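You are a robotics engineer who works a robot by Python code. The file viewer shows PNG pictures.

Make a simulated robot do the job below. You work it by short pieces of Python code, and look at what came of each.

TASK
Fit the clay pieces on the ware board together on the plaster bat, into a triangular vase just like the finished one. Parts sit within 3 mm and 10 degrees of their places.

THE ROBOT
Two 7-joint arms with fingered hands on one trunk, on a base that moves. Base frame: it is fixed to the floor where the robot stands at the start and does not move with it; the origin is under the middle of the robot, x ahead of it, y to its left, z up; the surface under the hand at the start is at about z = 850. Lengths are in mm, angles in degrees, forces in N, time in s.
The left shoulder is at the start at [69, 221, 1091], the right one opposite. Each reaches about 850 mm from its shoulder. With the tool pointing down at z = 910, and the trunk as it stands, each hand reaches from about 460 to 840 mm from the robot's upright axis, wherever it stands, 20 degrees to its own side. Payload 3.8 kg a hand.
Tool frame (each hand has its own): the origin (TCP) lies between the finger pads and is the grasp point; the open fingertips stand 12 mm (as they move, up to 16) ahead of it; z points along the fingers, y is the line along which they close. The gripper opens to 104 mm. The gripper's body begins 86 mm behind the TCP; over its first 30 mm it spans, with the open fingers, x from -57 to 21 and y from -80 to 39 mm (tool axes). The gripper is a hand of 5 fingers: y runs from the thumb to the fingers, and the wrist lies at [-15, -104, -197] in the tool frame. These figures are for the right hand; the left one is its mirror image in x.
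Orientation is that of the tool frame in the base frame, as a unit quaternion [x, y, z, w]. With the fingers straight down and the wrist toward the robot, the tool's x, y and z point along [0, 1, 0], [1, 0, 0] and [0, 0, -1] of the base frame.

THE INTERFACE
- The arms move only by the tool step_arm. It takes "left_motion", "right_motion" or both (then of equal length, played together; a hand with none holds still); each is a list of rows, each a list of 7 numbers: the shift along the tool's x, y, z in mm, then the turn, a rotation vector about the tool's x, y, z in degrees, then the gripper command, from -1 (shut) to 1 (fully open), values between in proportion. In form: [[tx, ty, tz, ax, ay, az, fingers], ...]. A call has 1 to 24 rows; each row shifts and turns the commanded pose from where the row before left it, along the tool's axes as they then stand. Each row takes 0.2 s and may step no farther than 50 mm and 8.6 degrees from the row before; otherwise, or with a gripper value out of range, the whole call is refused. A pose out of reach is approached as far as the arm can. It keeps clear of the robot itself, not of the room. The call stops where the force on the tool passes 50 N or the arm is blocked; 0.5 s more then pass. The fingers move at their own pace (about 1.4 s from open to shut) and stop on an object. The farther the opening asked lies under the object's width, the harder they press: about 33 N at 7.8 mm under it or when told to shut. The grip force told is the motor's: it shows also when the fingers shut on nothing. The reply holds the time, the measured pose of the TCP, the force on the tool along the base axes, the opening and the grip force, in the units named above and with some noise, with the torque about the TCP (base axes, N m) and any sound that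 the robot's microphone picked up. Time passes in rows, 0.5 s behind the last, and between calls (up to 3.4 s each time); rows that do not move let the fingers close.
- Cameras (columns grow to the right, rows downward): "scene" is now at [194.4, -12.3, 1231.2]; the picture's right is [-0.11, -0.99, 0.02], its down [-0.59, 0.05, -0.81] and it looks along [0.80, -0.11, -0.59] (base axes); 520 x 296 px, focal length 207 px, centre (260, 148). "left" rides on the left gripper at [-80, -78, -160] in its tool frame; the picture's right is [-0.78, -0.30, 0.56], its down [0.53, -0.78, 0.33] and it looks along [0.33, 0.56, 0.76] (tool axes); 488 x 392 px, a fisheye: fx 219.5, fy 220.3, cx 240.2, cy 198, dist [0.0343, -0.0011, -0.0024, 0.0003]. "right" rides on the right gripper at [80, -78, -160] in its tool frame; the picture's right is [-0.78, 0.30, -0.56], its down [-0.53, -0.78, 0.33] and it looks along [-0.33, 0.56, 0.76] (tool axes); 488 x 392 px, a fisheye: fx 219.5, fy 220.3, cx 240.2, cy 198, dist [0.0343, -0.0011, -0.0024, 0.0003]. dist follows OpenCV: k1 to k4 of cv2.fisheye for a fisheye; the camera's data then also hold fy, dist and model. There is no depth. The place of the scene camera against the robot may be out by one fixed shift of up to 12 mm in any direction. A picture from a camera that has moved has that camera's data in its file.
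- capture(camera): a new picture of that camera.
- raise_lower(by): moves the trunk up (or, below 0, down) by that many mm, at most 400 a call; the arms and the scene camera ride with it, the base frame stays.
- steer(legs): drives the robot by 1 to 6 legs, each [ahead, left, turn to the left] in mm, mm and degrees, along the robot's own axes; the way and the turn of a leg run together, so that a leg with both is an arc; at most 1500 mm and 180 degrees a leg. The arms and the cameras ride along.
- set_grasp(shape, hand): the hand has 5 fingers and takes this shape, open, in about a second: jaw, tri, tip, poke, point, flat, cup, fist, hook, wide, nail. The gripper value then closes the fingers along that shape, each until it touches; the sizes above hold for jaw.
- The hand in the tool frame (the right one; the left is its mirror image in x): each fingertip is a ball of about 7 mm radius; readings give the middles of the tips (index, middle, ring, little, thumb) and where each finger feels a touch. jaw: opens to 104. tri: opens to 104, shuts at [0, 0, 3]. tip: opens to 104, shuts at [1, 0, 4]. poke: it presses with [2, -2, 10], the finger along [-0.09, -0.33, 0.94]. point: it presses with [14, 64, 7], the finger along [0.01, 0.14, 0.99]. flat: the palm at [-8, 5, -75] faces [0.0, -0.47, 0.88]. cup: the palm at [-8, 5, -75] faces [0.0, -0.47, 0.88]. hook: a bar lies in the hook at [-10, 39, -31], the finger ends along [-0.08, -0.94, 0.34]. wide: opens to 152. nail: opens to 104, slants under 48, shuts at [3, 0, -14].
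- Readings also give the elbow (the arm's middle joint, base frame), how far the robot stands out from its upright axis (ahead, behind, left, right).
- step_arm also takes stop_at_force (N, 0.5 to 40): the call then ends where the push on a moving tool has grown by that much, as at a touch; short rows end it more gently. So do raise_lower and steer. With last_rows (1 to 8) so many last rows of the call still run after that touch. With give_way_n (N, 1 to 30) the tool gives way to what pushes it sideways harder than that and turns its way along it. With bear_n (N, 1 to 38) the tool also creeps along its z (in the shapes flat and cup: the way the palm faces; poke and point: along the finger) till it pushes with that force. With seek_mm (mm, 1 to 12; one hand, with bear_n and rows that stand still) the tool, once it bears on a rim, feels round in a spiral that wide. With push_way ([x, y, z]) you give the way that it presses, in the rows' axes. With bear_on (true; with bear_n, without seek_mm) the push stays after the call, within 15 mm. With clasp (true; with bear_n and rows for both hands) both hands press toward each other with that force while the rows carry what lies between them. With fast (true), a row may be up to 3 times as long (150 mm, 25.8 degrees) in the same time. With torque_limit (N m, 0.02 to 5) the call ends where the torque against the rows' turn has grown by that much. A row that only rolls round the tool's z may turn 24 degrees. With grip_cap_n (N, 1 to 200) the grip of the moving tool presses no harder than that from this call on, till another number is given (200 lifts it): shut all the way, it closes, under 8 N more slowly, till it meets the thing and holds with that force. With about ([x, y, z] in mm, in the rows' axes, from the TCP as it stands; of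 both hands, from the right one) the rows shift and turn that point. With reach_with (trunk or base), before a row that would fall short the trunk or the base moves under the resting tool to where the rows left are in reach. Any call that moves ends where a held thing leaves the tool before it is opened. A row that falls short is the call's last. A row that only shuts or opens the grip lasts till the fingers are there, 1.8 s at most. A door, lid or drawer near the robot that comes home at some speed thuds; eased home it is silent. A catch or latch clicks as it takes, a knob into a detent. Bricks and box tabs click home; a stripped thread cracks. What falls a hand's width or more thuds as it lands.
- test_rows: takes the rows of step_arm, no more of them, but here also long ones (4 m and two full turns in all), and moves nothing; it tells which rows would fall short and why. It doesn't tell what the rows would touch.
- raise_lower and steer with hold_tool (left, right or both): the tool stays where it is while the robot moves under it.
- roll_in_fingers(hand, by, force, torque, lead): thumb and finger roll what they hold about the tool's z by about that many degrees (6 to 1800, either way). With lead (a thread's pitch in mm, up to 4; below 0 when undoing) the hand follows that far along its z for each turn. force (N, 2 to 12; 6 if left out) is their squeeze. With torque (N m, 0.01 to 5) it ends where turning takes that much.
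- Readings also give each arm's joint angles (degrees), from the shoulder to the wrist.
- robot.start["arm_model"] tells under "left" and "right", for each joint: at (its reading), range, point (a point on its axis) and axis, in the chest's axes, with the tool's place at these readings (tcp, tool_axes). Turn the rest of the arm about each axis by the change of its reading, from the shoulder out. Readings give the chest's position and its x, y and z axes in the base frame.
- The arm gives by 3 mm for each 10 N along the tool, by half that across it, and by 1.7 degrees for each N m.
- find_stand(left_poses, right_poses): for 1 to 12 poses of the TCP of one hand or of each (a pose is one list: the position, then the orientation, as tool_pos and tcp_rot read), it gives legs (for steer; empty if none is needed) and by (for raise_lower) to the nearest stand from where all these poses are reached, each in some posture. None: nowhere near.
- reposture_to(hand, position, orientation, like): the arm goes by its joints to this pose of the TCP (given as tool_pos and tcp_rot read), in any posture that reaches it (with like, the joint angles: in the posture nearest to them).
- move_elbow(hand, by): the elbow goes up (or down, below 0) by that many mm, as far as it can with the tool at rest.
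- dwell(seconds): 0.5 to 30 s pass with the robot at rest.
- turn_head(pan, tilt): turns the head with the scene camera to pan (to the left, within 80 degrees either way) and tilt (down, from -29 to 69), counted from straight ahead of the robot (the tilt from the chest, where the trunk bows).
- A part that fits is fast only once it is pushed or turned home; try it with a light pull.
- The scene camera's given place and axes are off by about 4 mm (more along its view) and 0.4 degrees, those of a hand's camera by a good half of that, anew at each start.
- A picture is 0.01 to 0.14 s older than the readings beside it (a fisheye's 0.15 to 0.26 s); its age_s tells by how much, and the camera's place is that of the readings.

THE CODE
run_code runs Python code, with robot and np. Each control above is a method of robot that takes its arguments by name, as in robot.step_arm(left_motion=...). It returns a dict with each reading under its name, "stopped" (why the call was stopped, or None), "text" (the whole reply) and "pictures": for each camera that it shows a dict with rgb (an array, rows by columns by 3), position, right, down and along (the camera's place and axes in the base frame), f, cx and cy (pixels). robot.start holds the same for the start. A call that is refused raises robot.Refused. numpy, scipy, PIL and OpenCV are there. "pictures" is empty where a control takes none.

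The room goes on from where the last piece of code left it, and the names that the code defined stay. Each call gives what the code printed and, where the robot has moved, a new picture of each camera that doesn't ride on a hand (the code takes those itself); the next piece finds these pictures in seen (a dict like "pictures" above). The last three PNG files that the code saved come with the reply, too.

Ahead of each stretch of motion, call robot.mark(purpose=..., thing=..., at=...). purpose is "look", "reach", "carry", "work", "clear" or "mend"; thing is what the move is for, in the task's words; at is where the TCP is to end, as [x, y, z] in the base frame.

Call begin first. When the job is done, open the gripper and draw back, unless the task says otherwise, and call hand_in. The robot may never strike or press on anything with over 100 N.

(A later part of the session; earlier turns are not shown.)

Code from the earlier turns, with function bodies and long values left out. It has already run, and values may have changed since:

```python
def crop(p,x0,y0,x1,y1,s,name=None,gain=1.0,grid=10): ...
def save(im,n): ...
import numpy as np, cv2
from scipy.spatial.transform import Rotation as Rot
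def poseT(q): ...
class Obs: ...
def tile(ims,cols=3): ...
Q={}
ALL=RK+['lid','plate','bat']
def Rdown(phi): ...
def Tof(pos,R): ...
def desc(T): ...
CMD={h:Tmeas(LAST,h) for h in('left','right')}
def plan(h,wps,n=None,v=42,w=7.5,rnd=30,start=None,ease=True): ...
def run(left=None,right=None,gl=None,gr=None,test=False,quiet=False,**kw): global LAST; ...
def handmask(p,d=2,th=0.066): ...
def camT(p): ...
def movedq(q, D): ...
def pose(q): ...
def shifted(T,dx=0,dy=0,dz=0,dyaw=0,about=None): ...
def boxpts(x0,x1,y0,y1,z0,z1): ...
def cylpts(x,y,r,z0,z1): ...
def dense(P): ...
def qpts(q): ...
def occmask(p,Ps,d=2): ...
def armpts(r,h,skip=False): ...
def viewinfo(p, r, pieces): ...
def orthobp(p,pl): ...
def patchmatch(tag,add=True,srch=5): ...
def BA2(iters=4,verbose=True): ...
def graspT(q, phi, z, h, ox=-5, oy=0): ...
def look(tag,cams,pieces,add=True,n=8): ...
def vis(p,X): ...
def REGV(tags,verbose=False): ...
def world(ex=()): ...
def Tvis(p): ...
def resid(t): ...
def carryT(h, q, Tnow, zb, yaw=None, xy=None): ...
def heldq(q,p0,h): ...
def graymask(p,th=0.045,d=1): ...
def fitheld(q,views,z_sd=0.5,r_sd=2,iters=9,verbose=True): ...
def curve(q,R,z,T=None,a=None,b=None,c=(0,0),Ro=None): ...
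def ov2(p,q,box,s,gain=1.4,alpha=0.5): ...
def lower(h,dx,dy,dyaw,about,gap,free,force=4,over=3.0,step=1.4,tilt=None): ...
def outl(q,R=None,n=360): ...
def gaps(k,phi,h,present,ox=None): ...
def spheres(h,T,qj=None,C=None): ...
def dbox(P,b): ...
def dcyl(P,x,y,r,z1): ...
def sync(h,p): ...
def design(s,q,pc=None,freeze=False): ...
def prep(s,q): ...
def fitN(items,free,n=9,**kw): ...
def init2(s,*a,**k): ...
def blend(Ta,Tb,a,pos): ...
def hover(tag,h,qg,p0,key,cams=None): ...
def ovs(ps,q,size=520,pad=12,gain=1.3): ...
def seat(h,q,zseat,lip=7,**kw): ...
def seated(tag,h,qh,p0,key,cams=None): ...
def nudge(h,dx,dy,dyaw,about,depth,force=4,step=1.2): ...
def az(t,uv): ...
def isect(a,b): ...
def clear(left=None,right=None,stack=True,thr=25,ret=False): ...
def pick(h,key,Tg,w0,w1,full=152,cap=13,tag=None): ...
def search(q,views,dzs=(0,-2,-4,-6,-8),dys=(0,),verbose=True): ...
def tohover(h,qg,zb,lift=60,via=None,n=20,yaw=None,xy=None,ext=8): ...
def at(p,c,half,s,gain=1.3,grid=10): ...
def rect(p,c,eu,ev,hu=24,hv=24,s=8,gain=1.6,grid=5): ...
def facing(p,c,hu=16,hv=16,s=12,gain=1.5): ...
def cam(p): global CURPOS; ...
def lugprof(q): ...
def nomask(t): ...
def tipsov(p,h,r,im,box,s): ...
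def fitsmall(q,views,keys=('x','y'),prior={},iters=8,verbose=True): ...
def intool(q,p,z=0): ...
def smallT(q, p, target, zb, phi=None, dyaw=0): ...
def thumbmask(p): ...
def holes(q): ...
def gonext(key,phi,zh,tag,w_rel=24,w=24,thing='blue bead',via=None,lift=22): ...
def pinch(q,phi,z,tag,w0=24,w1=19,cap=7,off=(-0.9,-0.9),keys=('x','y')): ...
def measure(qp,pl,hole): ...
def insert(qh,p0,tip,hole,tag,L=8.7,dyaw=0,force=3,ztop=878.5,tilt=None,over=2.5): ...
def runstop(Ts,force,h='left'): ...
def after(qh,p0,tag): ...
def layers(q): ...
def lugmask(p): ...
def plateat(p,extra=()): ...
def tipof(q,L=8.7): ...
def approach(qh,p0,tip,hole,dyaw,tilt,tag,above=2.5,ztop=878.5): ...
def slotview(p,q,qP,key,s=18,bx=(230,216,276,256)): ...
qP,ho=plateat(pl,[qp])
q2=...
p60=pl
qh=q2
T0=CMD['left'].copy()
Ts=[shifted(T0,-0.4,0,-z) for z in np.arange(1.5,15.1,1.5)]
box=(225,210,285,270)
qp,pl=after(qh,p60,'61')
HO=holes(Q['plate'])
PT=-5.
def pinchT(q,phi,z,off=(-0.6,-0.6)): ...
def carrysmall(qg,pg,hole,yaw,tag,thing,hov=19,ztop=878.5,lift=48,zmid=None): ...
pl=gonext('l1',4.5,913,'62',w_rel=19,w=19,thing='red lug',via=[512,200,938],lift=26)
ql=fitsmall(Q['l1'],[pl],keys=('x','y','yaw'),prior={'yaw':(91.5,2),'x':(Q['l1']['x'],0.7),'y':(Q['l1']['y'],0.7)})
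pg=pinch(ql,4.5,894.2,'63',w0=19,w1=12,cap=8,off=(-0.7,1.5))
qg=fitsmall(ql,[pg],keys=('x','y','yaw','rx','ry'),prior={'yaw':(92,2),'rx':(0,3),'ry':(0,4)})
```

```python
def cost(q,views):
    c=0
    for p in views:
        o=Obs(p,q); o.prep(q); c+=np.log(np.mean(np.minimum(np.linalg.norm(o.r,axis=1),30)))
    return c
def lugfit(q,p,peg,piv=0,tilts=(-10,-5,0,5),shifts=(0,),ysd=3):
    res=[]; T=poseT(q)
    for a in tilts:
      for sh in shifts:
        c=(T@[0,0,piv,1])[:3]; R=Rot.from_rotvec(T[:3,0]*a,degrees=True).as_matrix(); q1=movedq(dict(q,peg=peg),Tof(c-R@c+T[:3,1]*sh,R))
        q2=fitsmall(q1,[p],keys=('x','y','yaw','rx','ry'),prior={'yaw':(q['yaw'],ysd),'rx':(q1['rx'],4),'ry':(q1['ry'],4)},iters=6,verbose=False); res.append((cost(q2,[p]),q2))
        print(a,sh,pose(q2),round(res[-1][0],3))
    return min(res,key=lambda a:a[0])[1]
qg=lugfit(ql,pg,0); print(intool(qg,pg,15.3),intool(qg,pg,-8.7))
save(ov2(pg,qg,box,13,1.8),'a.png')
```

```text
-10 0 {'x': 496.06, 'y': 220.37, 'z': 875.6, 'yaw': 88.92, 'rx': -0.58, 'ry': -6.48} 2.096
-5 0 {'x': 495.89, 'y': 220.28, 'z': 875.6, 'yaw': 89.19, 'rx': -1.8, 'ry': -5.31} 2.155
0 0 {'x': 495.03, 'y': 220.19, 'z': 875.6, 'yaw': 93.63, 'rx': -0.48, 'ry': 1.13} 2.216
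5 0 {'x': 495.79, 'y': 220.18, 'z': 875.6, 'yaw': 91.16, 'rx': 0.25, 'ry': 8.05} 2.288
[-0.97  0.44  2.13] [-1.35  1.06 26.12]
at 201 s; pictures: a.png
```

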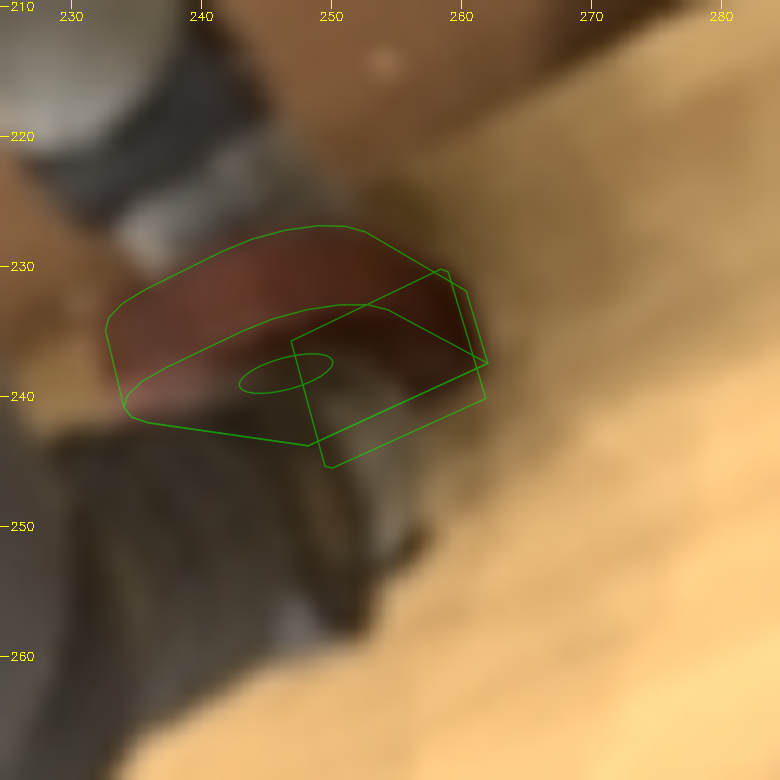

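```python
qg2=movedq(qg,(lambda c,R: Tof(c-R@c,R))((poseT(qg)@[0,0,15.3,1])[:3],Rot.from_rotvec([0,2,0],degrees=True).as_matrix()))
qp,pl=carrysmall(qg2,pg,HO['sl1'],Q['plate']['yaw']+60,'64','red lug',hov=18,lift=48,zmid=950); lugmask(pl)
qh=lugfit(qp,pl,1,piv=15.3,tilts=(-6,0,6),shifts=(-1,0.7)); print(intool(qh,pl,15.3),intool(qh,pl,-8.7))
qP,ho=plateat(pl,[qh]); print(tipof(qh),ho['sl1'])
save(slotview(pl,qh,qP,'sl1'),'a.png')
```

```text
t 204.4 stopped: None
  left [587.1 -51.5 915.8] phi -18.55 tilt [ 0.72 -0.61] | meas-cmd [0.8 1.9 1.9] [0.  0.2 0.5]
    F [-0.8, 0.0, -0.1] T [-0.02, 0.03, -0.02] w 4.4 ff 7.9 elbow [329.5, 284.5, 1133.3] q [76.3, 44.4, -84.9, 110.3, 44.7, -63.7, 54.6]
    tips [[-2.5, 7.5, 4.2], [7.6, -2.0, -58.4], [25.5, -4.1, -64.8], [36.6, -5.9, -70.6], [0.3, -10.3, 1.3]]
   > left_touch: [[-1.1, 3.5, 4.3], -, -, -, [-0.8, -4.4, 1.9]]
   > left joints allow a turn about the tool's z of: [190.0, -140.0]
   > chest position: [70.9, -124.6, 1210.3]
left64 158 1 dv [-0.92 -0.29 -0.61 -0.1   0.01  0.03] sd [0.13 0.09 0.05] px 0.51
seen-cmd [-0.1  1.9  3. ] [0.05 0.31 0.44]
pred {'x': 586.23, 'y': -52.51, 'z': 899.5, 'yaw': 65.5, 'rx': 0.21, 'ry': 0.2}
-6 -1 {'x': 587.7, 'y': -52.99, 'z': 899.57, 'yaw': 67.1, 'rx': -1.78, 'ry': -0.06} 2.278
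-6 0.7 {'x': 587.13, 'y': -52.76, 'z': 899.58, 'yaw': 66.84, 'rx': -1.07, 'ry': 1.35} 2.273
0 -1 {'x': 586.9, 'y': -52.5, 'z': 899.5, 'yaw': 67.03, 'rx': -0.94, 'ry': 2.45} 2.275
0 0.7 {'x': 584.74, 'y': -52.43, 'z': 899.5, 'yaw': 66.32, 'rx': -0.55, 'ry': 7.39} 2.317
6 -1 {'x': 584.65, 'y': -52.45, 'z': 899.59, 'yaw': 66.87, 'rx': -0.96, 'ry': 8.16} 2.313
6 0.7 {'x': 584.61, 'y': -52.48, 'z': 899.6, 'yaw': 66.31, 'rx': -1.16, 'ry': 8.28} 2.314
[-0.49  1.56  2.07] [-1.46  1.05 26.05]
{'x': 601.28, 'y': -21.79, 'z': 862.21, 'yaw': 5.69, 'rx': 0.0, 'ry': 0.0} {} sd [0.07, 0.08, 0.13]
[586.92347806 -52.9178877  890.88394367] [586.47209343 -54.575984   878.53061829]
at 204 s; pictures: scene, a.png
```

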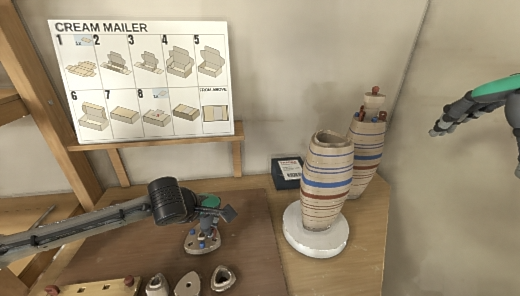

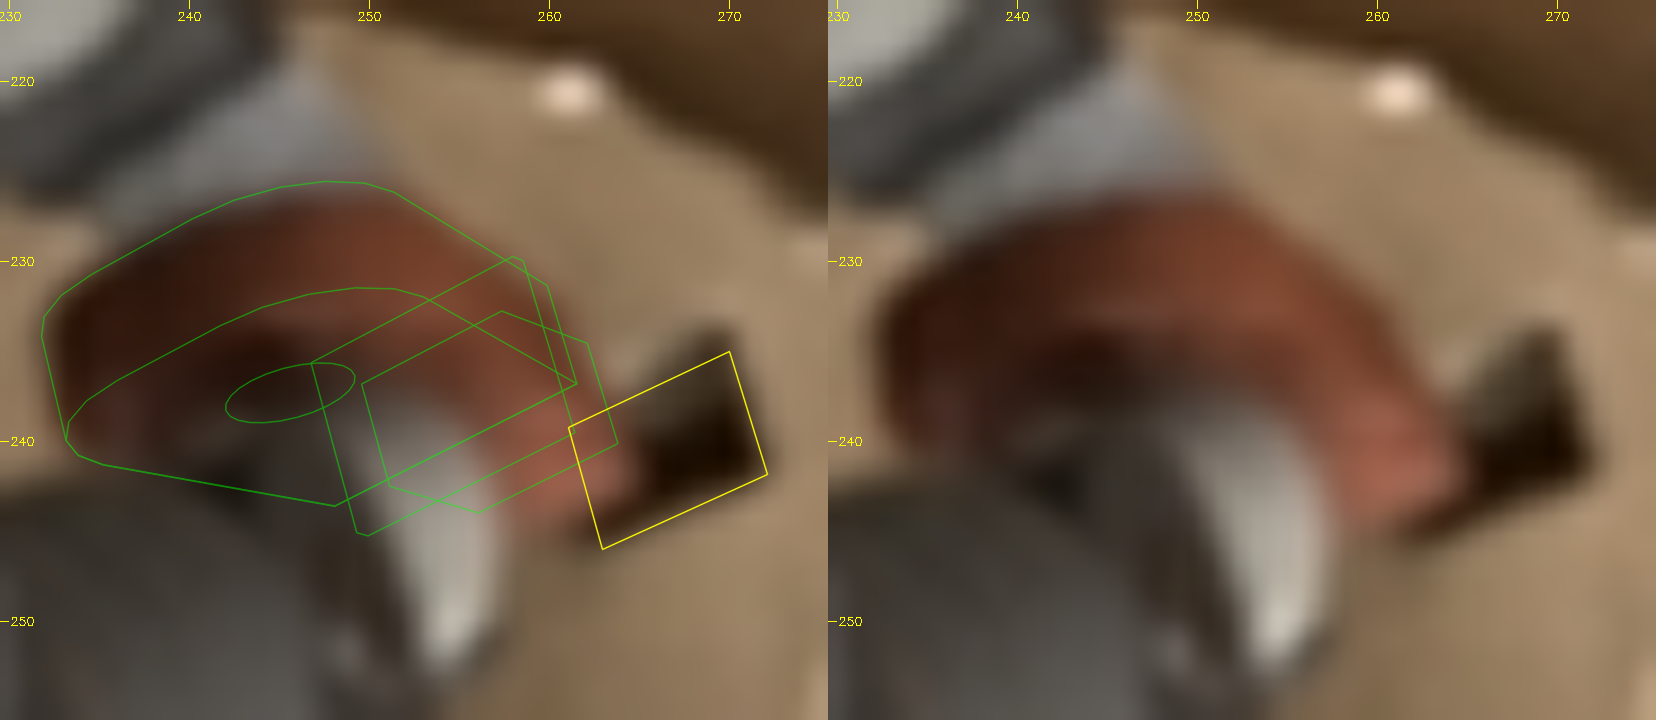

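```python
A_in=np.linalg.inv(Tvis(p60))@poseT(q2); qA=dict(q2)
def fromhand(p,d=(0,0,0),q=None):
    q=qA if q is None else q
    return movedq(q,Tvis(p)@Tof(d,np.eye(3))@A_in@np.linalg.inv(poseT(q)))
p64=pl; qh=fromhand(pl,(0.0,-2.0,-0.85)); print(pose(qh),tipof(qh))
im0=slotview(pl,qh,qP,'sl1')
qp,pl=approach(qh,p64,tipof(qh),ho['sl1'],qP['yaw']+60-qh['yaw']-1,(-qh['rx']*0.85,-qh['ry']*0.85),'65'); lugmask(pl)
qP,ho=plateat(pl,[qp]); print(ho['sl1'])
save(tile([im0,slotview(pl,qp,qP,'sl1')],1),'a.png')
```

```text
{'x': 583.74, 'y': -52.56, 'z': 899.63, 'yaw': 64.18, 'rx': -2.06, 'ry': 7.96} [582.53579994 -52.86895729 891.01911503]
t 205.4 stopped: None
  left [587.7 -54.1 905.3] phi -18.45 tilt [ 2.31 -7.52] | meas-cmd [ 0.7 -0.1 -1.9] [-0.2  0.1  0.3]
    F [-1.0, 0.9, -0.2] T [0.03, -0.01, -0.02] w 4.4 ff 8.2 elbow [324.6, 278.7, 1129.5] q [75.1, 44.6, -88.1, 113.2, 32.6, -63.2, 61.2]
    tips [[-2.5, 7.5, 4.2], [7.6, -2.0, -58.4], [25.5, -4.1, -64.8], [36.6, -5.9, -70.6], [-0.7, -9.9, 2.2]]
   > left_touch: [[-1.2, 2.9, 4.2], -, -, -, [-0.9, -3.2, 3.1]]
   > left joints allow a turn about the tool's z of: [200.0, -130.0]
   > chest position: [71.0, -124.7, 1210.5]
left65 159 1 dv [-2.53 -1.06 -0.4  -0.21  0.11  0.2 ] sd [0.12 0.08 0.04] px 0.42
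seen-cmd [-0.7  1.   0.4] [-0.15  0.4   0.35]
pred {'x': 585.97, 'y': -53.57, 'z': 890.09, 'yaw': 64.59, 'rx': -0.46, 'ry': 1.29} [585.8 -53.6 881.4]
{'x': 601.28, 'y': -21.91, 'z': 862.21, 'yaw': 5.34, 'rx': 0.0, 'ry': 0.0} {} sd [0.09, 0.1, 0.18]
[586.27724794 -54.59656431 878.53061829]
at 205 s; pictures: scene, a.png
```

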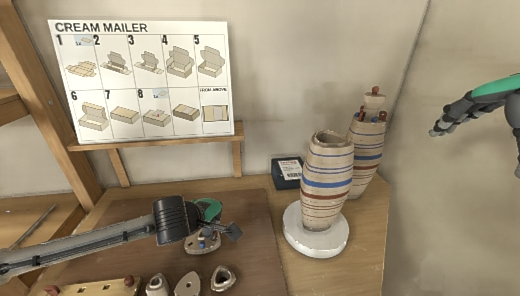

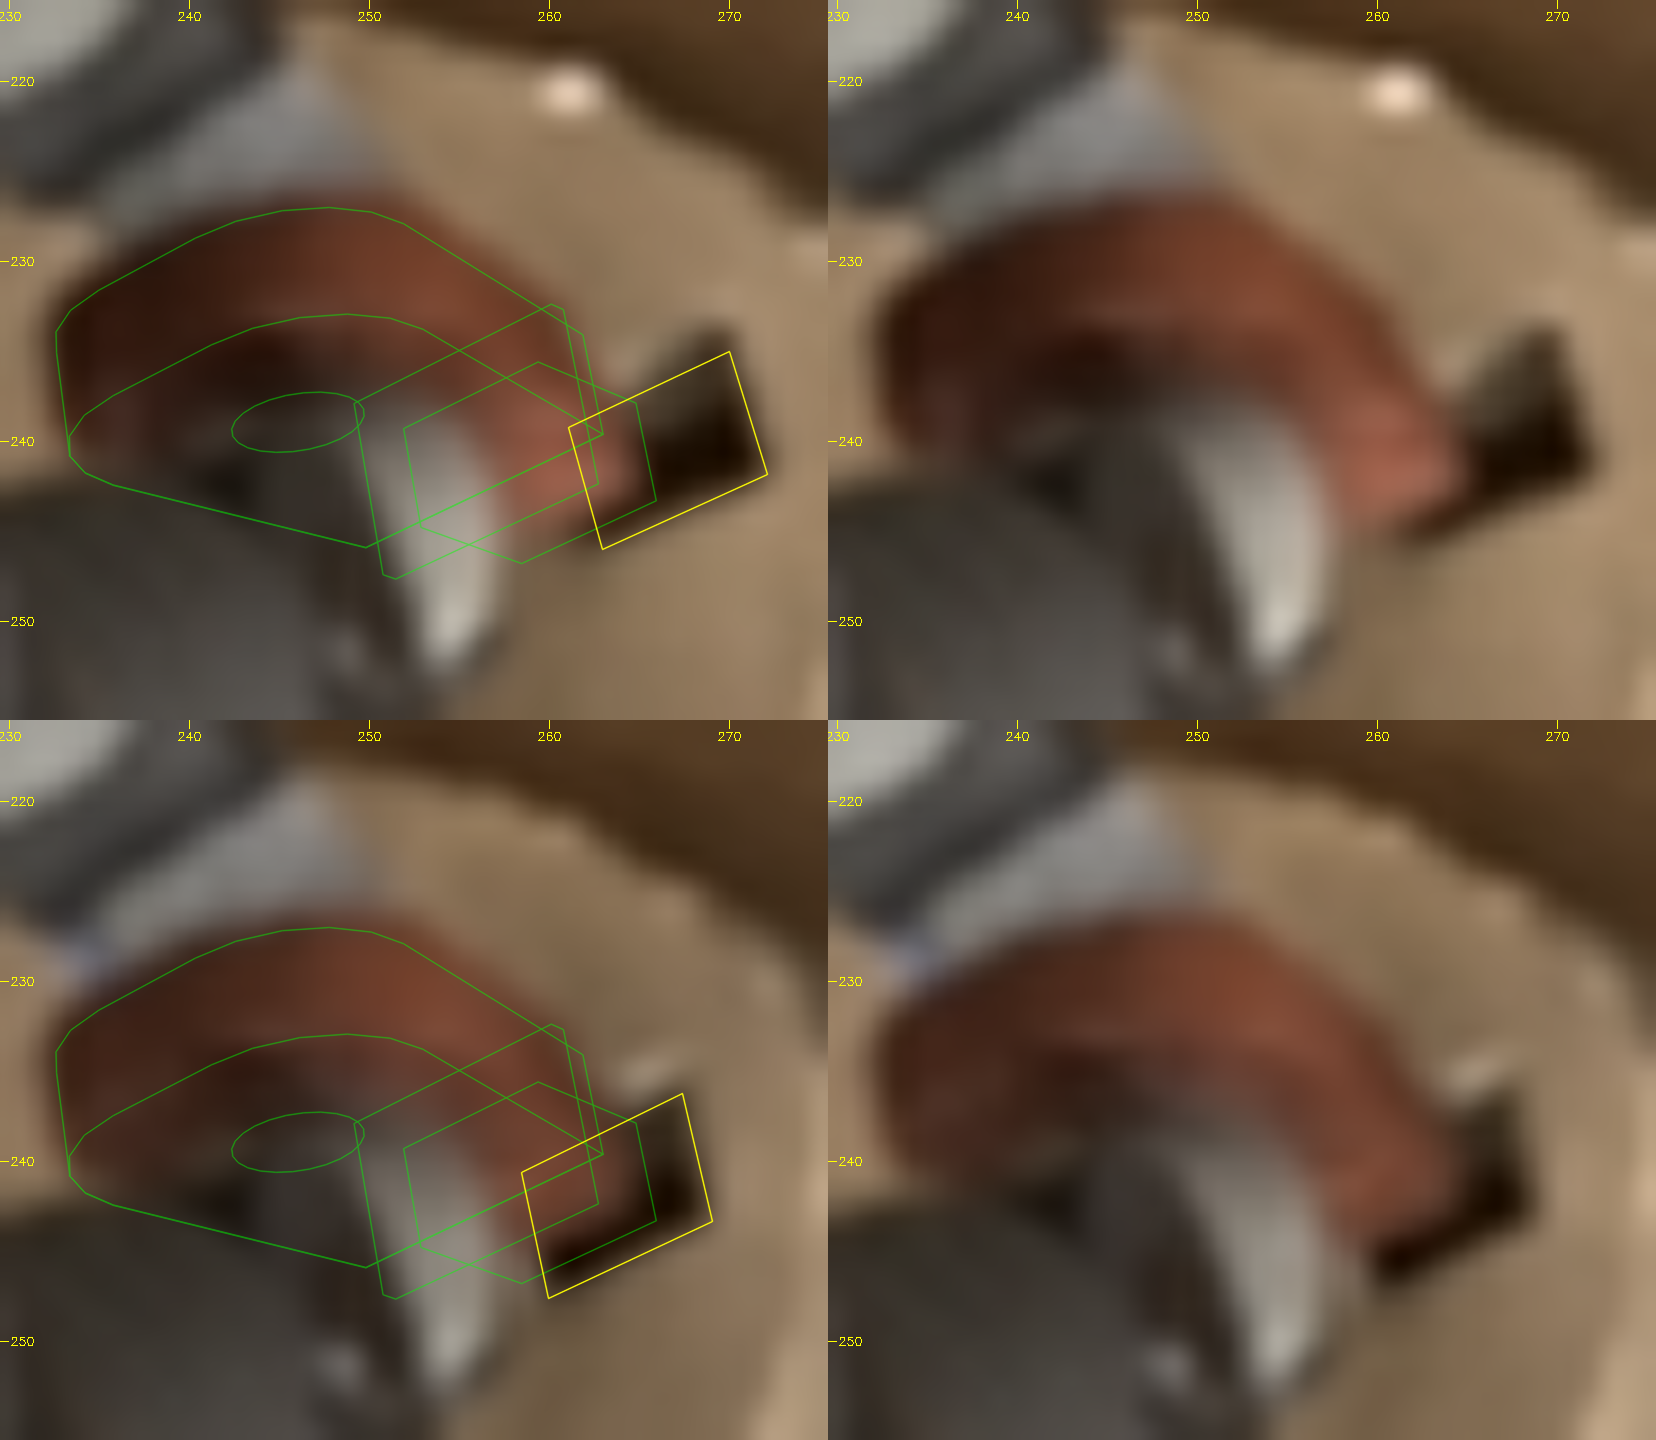

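```python
p65=pl; qh=qp
T0=CMD['left'].copy(); Ts=[shifted(T0,-0.3,-0.9,-z) for z in np.arange(1.2,15.6,1.5)]
r=runstop(Ts,3.5)
qp,pl=after(qh,p65,'66')
```

```text
t 208.1 stopped: stopped in row 10 (left hand): the force on the tool changed by as much as was asked; the commanded pose now lies on the row's line, as far along as the tool got
  left [586.4 -54.3 893.6] phi -18.44 tilt [ 2.24 -7.43] | meas-cmd [ 0.2 -0.1  0.8] [-0.3  0.2  0.3]
    F [-0.1, 0.4, 1.3] T [0.01, 0.02, -0.02] w 4.2 ff 8.4 elbow [324.4, 281.0, 1121.9] q [73.7, 44.1, -88.4, 112.3, 31.0, -62.4, 61.7]
    tips [[-2.5, 7.5, 4.2], [7.6, -2.0, -58.4], [25.5, -4.1, -64.8], [36.6, -5.9, -70.6], [-0.7, -9.9, 2.2]]
   > left_touch: [[-1.4, 3.3, 3.8], -, -, -, [-0.6, -4.4, 3.1]]
   > left joints allow a turn about the tool's z of: [200.0, -130.0]
   > chest position: [70.7, -124.5, 1210.5]
   > stopped in row 10 (left hand): the force on the tool changed by as much as was asked; the commanded pose now lies on the row's line, as far along as the tool got
down 11.7
left66 142 1 dv [-1.71  0.54 -0.73 -0.19 -0.01  0.08] sd [0.11 0.08 0.05] px 0.52
seen-cmd [ 0.4 -0.1 -0.9] [-0.28  0.19  0.41]
{'x': 586.35, 'y': -54.95, 'z': 877.48, 'yaw': 64.64, 'rx': -0.59, 'ry': 1.09}
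at 208 s; pictures: scene, a.png
```

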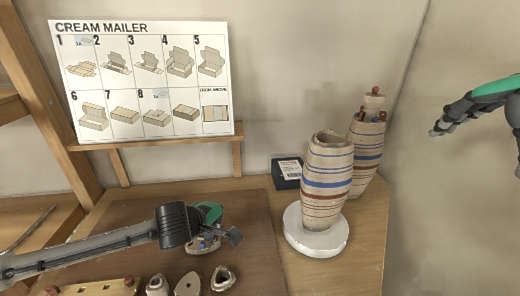

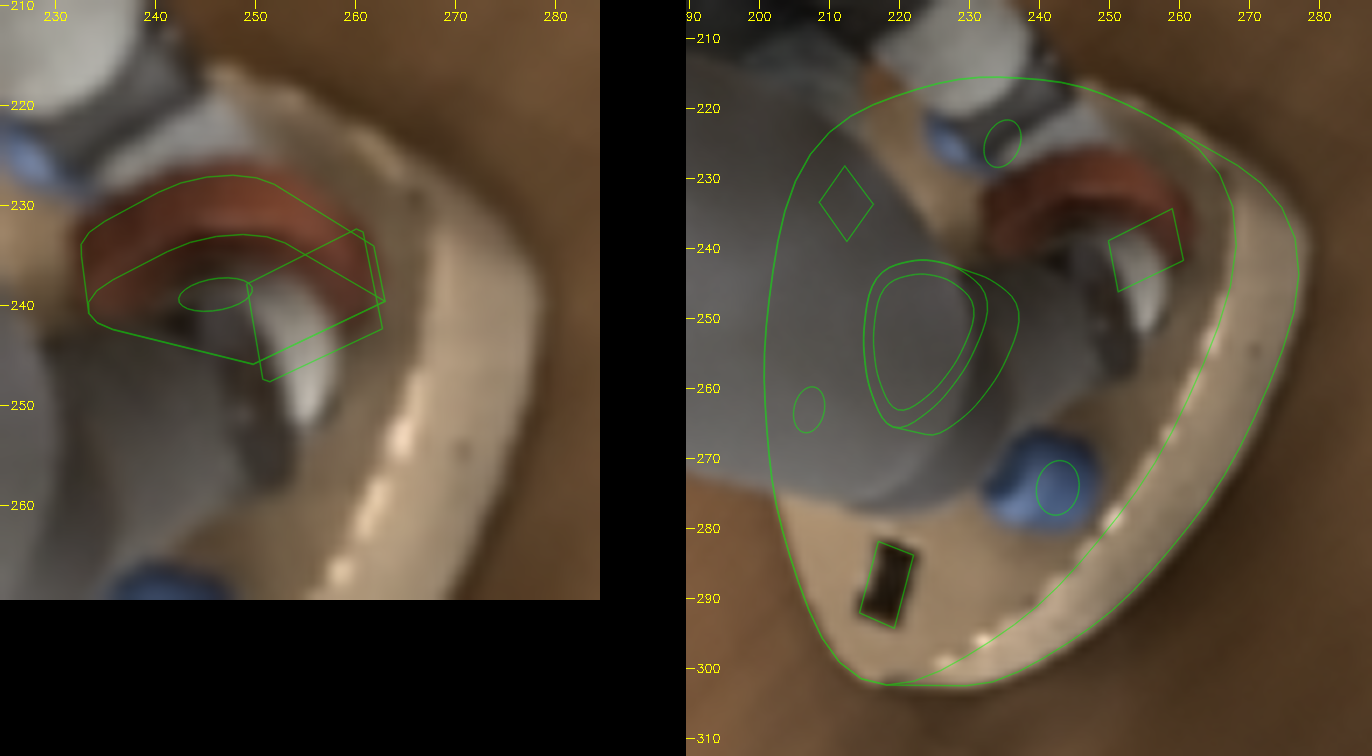

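```python
Q['plate'].update(x=qP['x'],y=qP['y'],yaw=qP['yaw']); HO=holes(Q['plate'])
Q['l1']=dict(qp,z=878.5,peg=0,x=HO['sl1'][0],y=HO['sl1'][1],yaw=qP['yaw']+60,rx=0,ry=0); ALL.insert(0,'l1')
PT=-7.
clear(left=[pinchT(Q['l2'],4,894),pinchT(Q['l2'],4,935)],thr=60)
pl=gonext('l2',4,913,'67',w_rel=19,w=19,thing='red lug',via=[508,248,938],lift=26)
ql=fitsmall(Q['l2'],[pl],keys=('x','y','yaw'),prior={'yaw':(91.5,2),'x':(Q['l2']['x'],0.7),'y':(Q['l2']['y'],1)})
save(tile([ov2(pl,ql,(215,200,295,280),10,1.6),crop(pl,0,0,488,392,2,gain=1.5,grid=20)],2),'a.png')
```

```text
{'left-post': (20.0, 0, 'knuckle'), 'arms': (595.9, 1, 'camera/camera')}
t 211.9 stopped: None
  left [497.2 270.9 913.2] phi 3.98 tilt [ 0.4  -6.96] | meas-cmd [1.  1.1 0.1] [-0.1  0.  -0. ]
    F [0.6, -0.8, 0.3] T [0.03, 0.03, -0.04] w 17.7 ff 0.1 elbow [89.3, 388.7, 1224.4] q [66.4, 101.6, -85.3, 126.5, 41.7, -34.8, 56.7]
    tips [[-0.6, 15.5, 4.1], [9.4, -3.1, -47.5], [24.9, -7.8, -55.8], [36.3, -9.4, -62.8], [0.1, -17.9, 3.2]]
   > left joints allow a turn about the tool's z of: [10.0, -130.0]
   > chest position: [70.9, -124.4, 1210.1]
left67 110 5 dv [-0.57 -3.41 -0.89  0.01  0.02  0.05] sd [0.23 0.15 0.28] px 0.51
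seen-cmd [ 2.  -1.9  2.3] [-0.19 -0.01 -0.05]
{'x': 495.79, 'y': 269.9, 'z': 875.6, 'yaw': 90.19, 'rx': 0.0, 'ry': 0.0} {} sd [0.13, 0.18, 1.01]
at 212 s; pictures: scene, a.png
```

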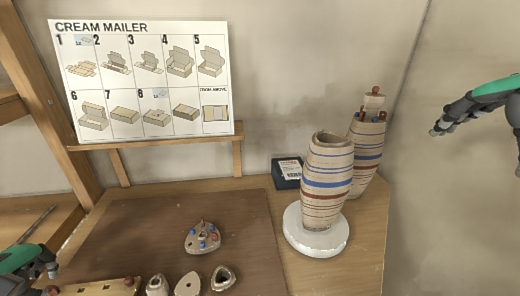

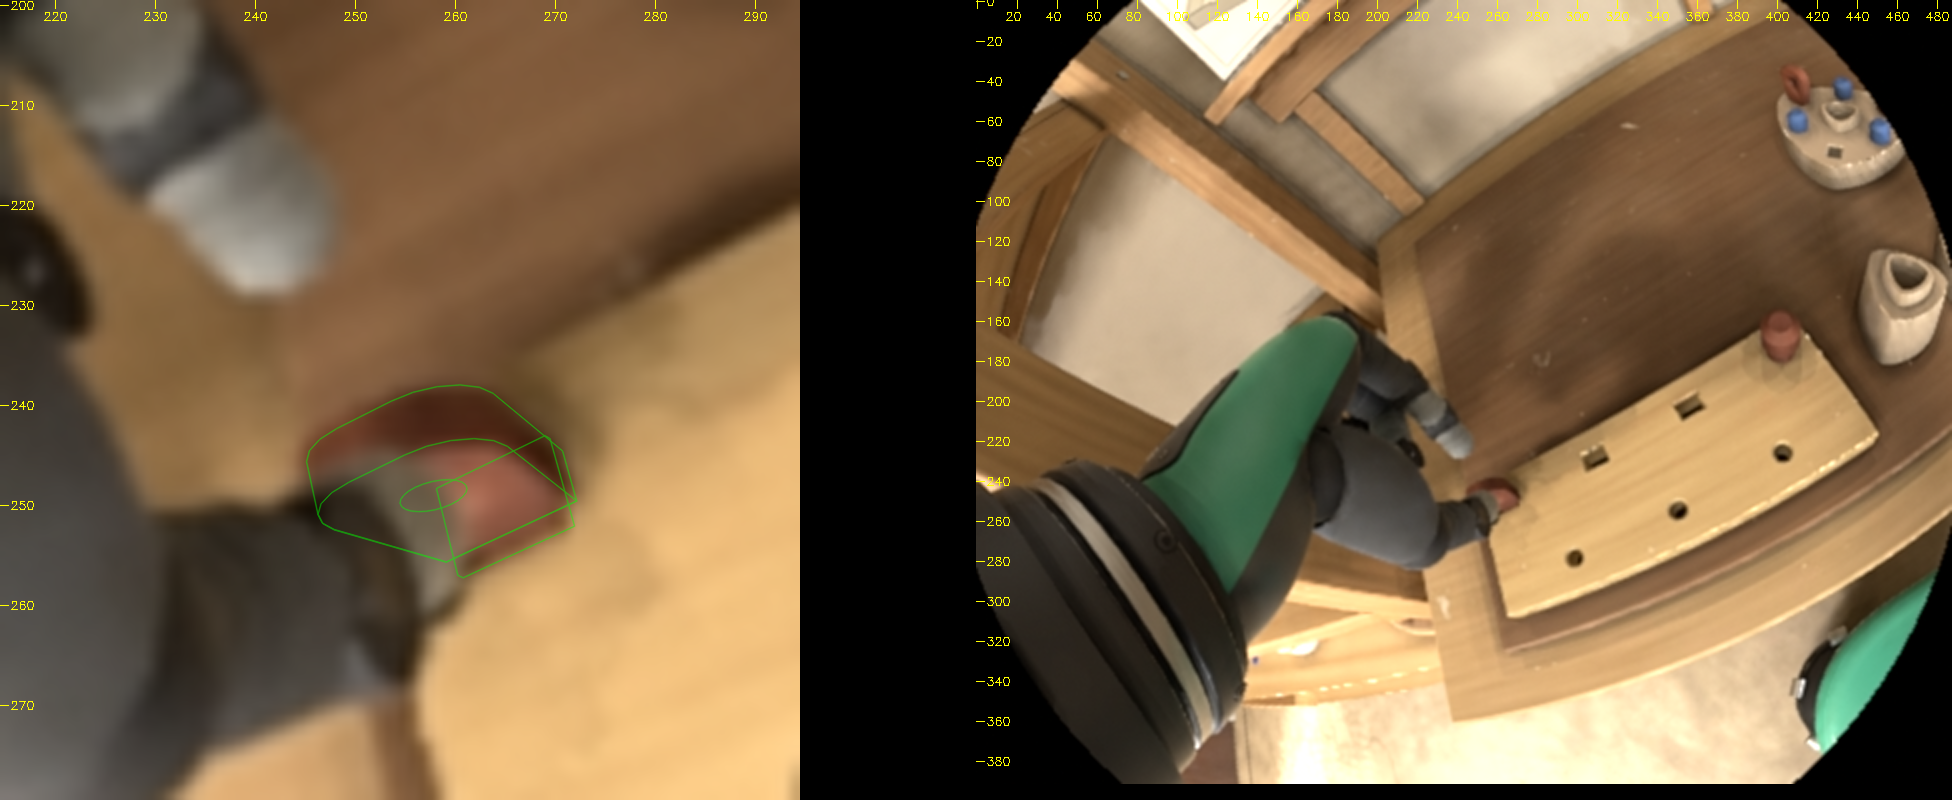

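```python
pg=pinch(ql,4,894.4,'68',w0=19,w1=12,cap=8,off=(-0.7,0.7)); lugmask(pg)
qg=lugfit(ql,pg,0,tilts=(-7,0,7)); print(intool(qg,pg,15.3),intool(qg,pg,-8.7))
save(tile([ov2(pg,qg,box,13,1.8),crop(pg,*box,13,gain=2)],2),'a.png')
```

```text
t 214.6 stopped: None
  left [492.4 271.3 891.6] phi 3.98 tilt [ 0.49 -7.04] | meas-cmd [-2.7  0.8 -2.7] [ 0.  -0.1 -0. ]
    F [1.2, 0.3, 0.9] T [-0.02, 0.02, 0.02] w 2.0 ff 7.9 elbow [89.8, 389.5, 1216.9] q [65.2, 100.5, -88.1, 125.4, 35.5, -32.8, 61.4]
    tips [[-3.2, 8.0, 4.4], [8.9, -2.5, -54.4], [24.9, -7.4, -62.1], [36.0, -8.2, -67.4], [-0.1, -9.0, 3.8]]
   > left_touch: [[-1.6, 2.8, 3.7], -, -, -, [-0.8, -4.0, 3.5]]
   > left joints allow a turn about the tool's z of: [10.0, -130.0]
   > chest position: [71.1, -124.4, 1210.1]
left68 111 3 dv [-0.85  0.28  0.05  0.03 -0.07  0.07] sd [0.22 0.13 0.27] px 0.47
seen-cmd [-1.9 -0.  -2.9] [-0.12 -0.07 -0.03]
-7 0 {'x': 495.76, 'y': 269.84, 'z': 875.6, 'yaw': 88.76, 'rx': -3.9, 'ry': -5.16} 2.094
0 0 {'x': 494.93, 'y': 269.67, 'z': 875.6, 'yaw': 91.56, 'rx': -5.33, 'ry': -1.42} 2.181
7 0 {'x': 495.94, 'y': 269.4, 'z': 875.6, 'yaw': 91.13, 'rx': -4.41, 'ry': 8.22} 2.359
[0.28 1.12 0.76] [-1.44  0.21 24.68]
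at 215 s; pictures: scene, a.png
```

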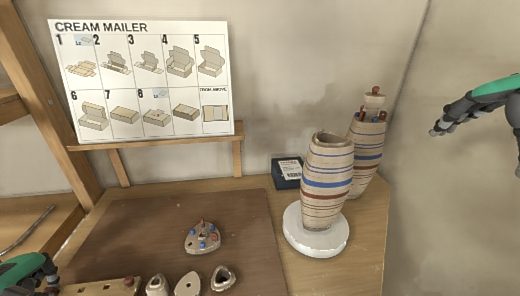

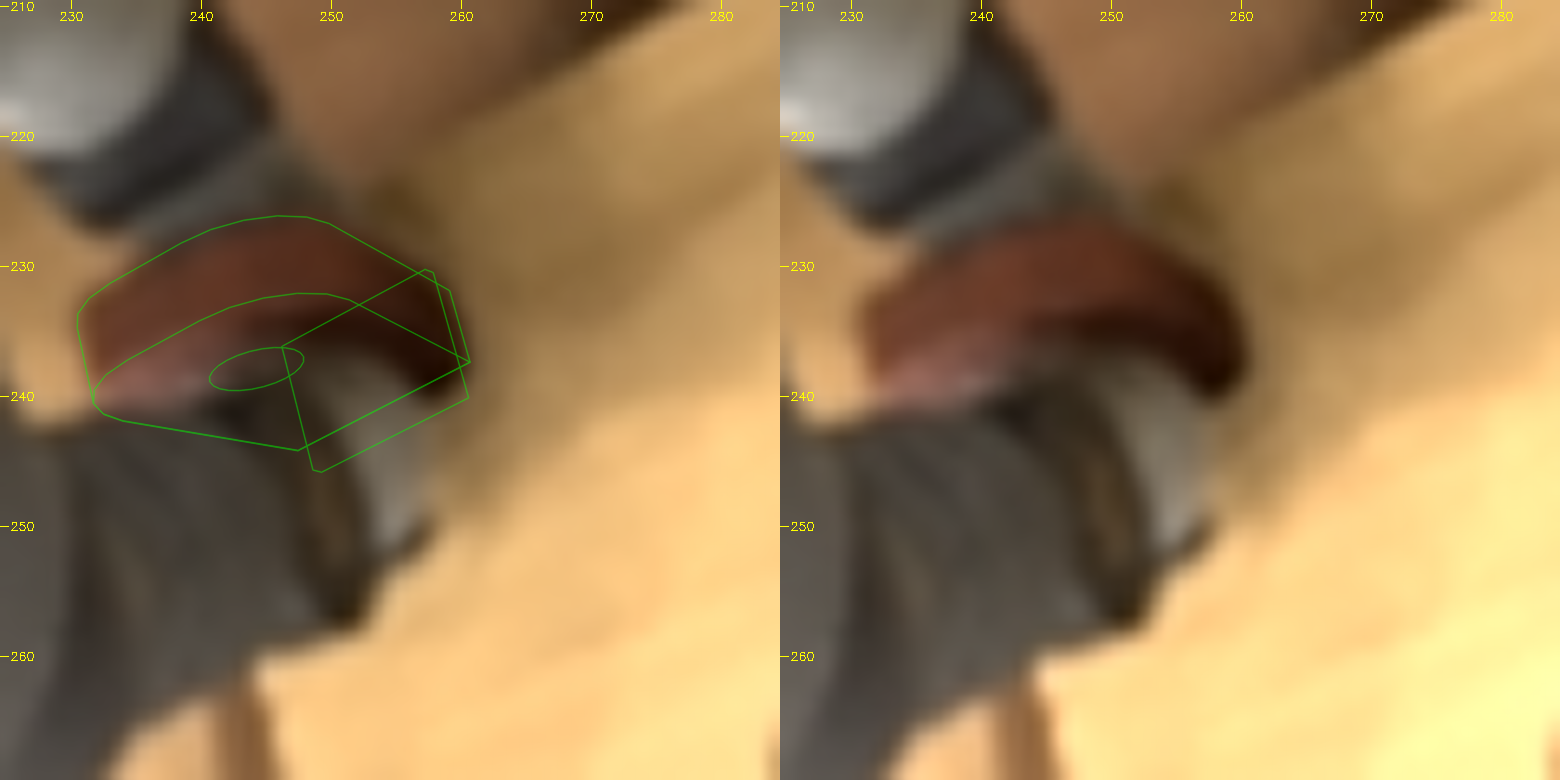

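```python
qg2=fromhand(pg,(0.5,-1.3,-2.2)); print(pose(qg2))
qp,pl=carrysmall(qg2,pg,HO['sl2'],Q['plate']['yaw']+119+180*np.round((qg2['yaw']-90)/180),'69','red lug',hov=14,lift=44,zmid=935); lugmask(pl)
qP,ho=plateat(pl,[qp]); print(tipof(qp),ho['sl2'])
save(slotview(pl,qp,qP,'sl2'),'a.png')
```

```text
{'x': 493.93, 'y': 269.03, 'z': 875.45, 'yaw': 86.41, 'rx': -5.48, 'ry': -0.27}
t 217.7 stopped: None
  left [580.9   6.6 905.2] phi 41.36 tilt [ 8.84 -1.6 ] | meas-cmd [ 0.9 -0.4 -3.3] [0.  0.1 0.1]
    F [0.1, -0.1, 0.7] T [-0.01, -0.01, 0.01] w 2.9 ff 7.6 elbow [360.1, 218.9, 1113.3] q [73.5, 30.9, -85.5, 103.0, 31.0, -108.6, 105.6]
    tips [[-0.9, 7.8, 3.6], [8.3, -2.0, -58.8], [25.8, -4.9, -66.1], [36.6, -5.1, -69.2], [-0.9, -10.5, 3.2]]
   > left_touch: [[-1.5, 1.9, 4.5], -, -, -, [-0.3, -5.1, 3.0]]
   > left joints allow a turn about the tool's z of: [260.0, -70.0]
   > chest position: [71.1, -124.7, 1209.9]
left69 119 1 dv [-0.64  0.4  -0.63 -0.14  0.08 -0.04] sd [0.11 0.12 0.1 ] px 0.44
seen-cmd [ 1.4 -0.2 -2. ] [0.04 0.23 0.26]
pred {'x': 581.75, 'y': 7.23, 'z': 890.53, 'yaw': 124.64, 'rx': 0.08, 'ry': 0.36}
{'x': 600.92, 'y': -22.81, 'z': 862.21, 'yaw': 5.24, 'rx': 0.0, 'ry': 0.0} {} sd [0.09, 0.13, 0.27]
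[581.69116906   7.24614828 881.82612627] [580.16045886   6.57188097 878.53061829]
at 218 s; pictures: scene, a.png
```

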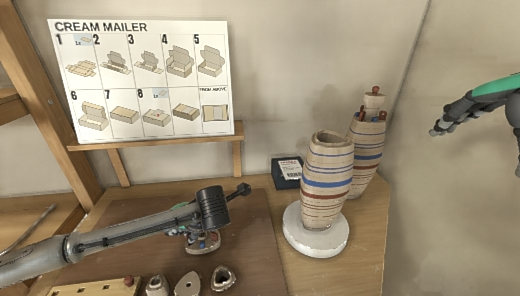

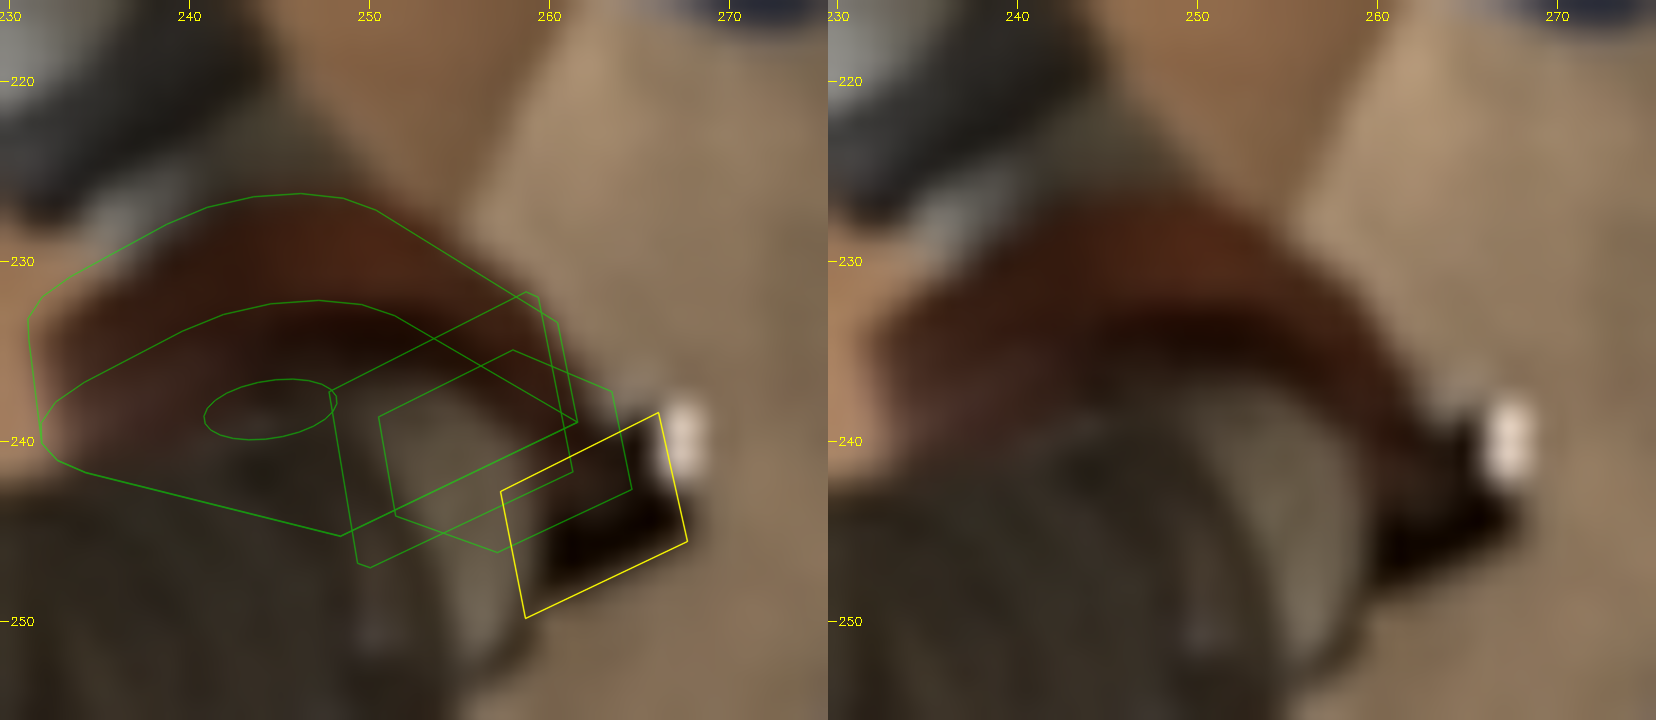

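```python
pl2=look('70',('left',),world(),n=24)[0]
def gam(p,bx,s,g=0.5,gain=1.0):
    q=dict(p); q['rgb']=255*(np.clip(p['rgb'],0,255)/255)**g*gain; return crop(q,*bx,s,grid=5)
def redn(p,bx,s):
    im=p['rgb']; v=(im[...,0]-im[...,1])/(im.sum(2)+25); q=dict(p); q['rgb']=np.repeat(np.clip((v-0.03)/0.2*255,0,255)[...,None],3,2); return crop(q,*bx,s,grid=5)
bx=(248,228,274,254)
save(tile([gam(pl2,bx,22,0.55,1.5),redn(pl2,bx,22),gam(p65,bx,22,0.6,1.2),redn(p65,bx,22)],2),'a.png')
```

```text
left70 134 1 dv [-0.65  0.36 -0.6  -0.15  0.08 -0.04] sd [0.11 0.1  0.08] px 0.4
at 218 s; pictures: a.png
```

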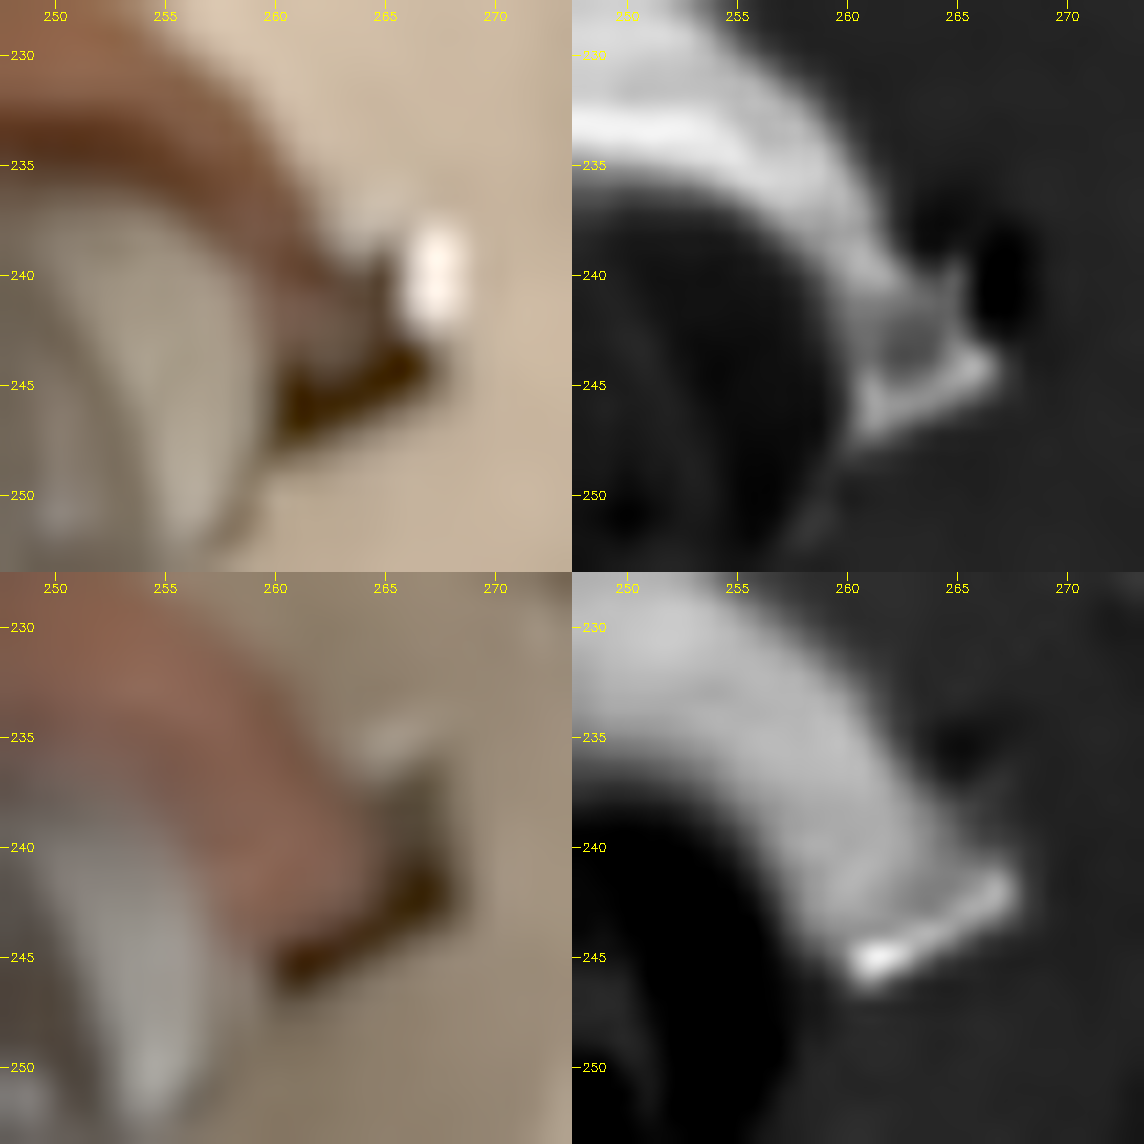

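```python
p69=pl; qh=qp
T0=CMD['left'].copy(); Ts=[shifted(T0,0,0.1,-z) for z in np.arange(1.2,17,1.5)]
r=runstop(Ts,3.5)
qp,pl=after(qh,p69,'71')
```

```text
t 219.4 stopped: stopped in row 6 (left hand): the force on the tool changed by as much as was asked; the commanded pose now lies on the row's line, as far along as the tool got
  left [580.2   8.  901.5] phi 41.31 tilt [ 8.85 -1.61] | meas-cmd [-0.7  1.1 10.5] [0.  0.1 0.1]
    F [0.0, -0.3, 0.9] T [-0.02, -0.01, 0.0] w 2.9 ff 8.6 elbow [354.2, 220.2, 1109.7] q [73.0, 31.2, -85.5, 103.2, 30.6, -108.2, 105.7]
    tips [[-0.9, 7.8, 3.6], [8.3, -2.0, -58.8], [25.8, -4.9, -66.1], [36.6, -5.1, -69.2], [-0.9, -10.5, 3.2]]
   > left_touch: [[-1.1, 2.3, 3.9], -, -, -, [-1.0, -3.4, 2.7]]
   > left joints allow a turn about the tool's z of: [260.0, -70.0]
   > chest position: [70.9, -124.6, 1209.8]
   > stopped in row 6 (left hand): the force on the tool changed by as much as was asked; the commanded pose now lies on the row's line, as far along as the tool got
down 3.7
left71 123 1 dv [-0.41 -0.26 -0.82 -0.09  0.01  0.06] sd [0.1  0.11 0.09] px 0.45
seen-cmd [-0.4  0.9  0.3] [0.01 0.11 0.19]
{'x': 580.98, 'y': 8.3, 'z': 886.8, 'yaw': 124.57, 'rx': 0.06, 'ry': 0.24}
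at 219 s; pictures: scene, a.png
```

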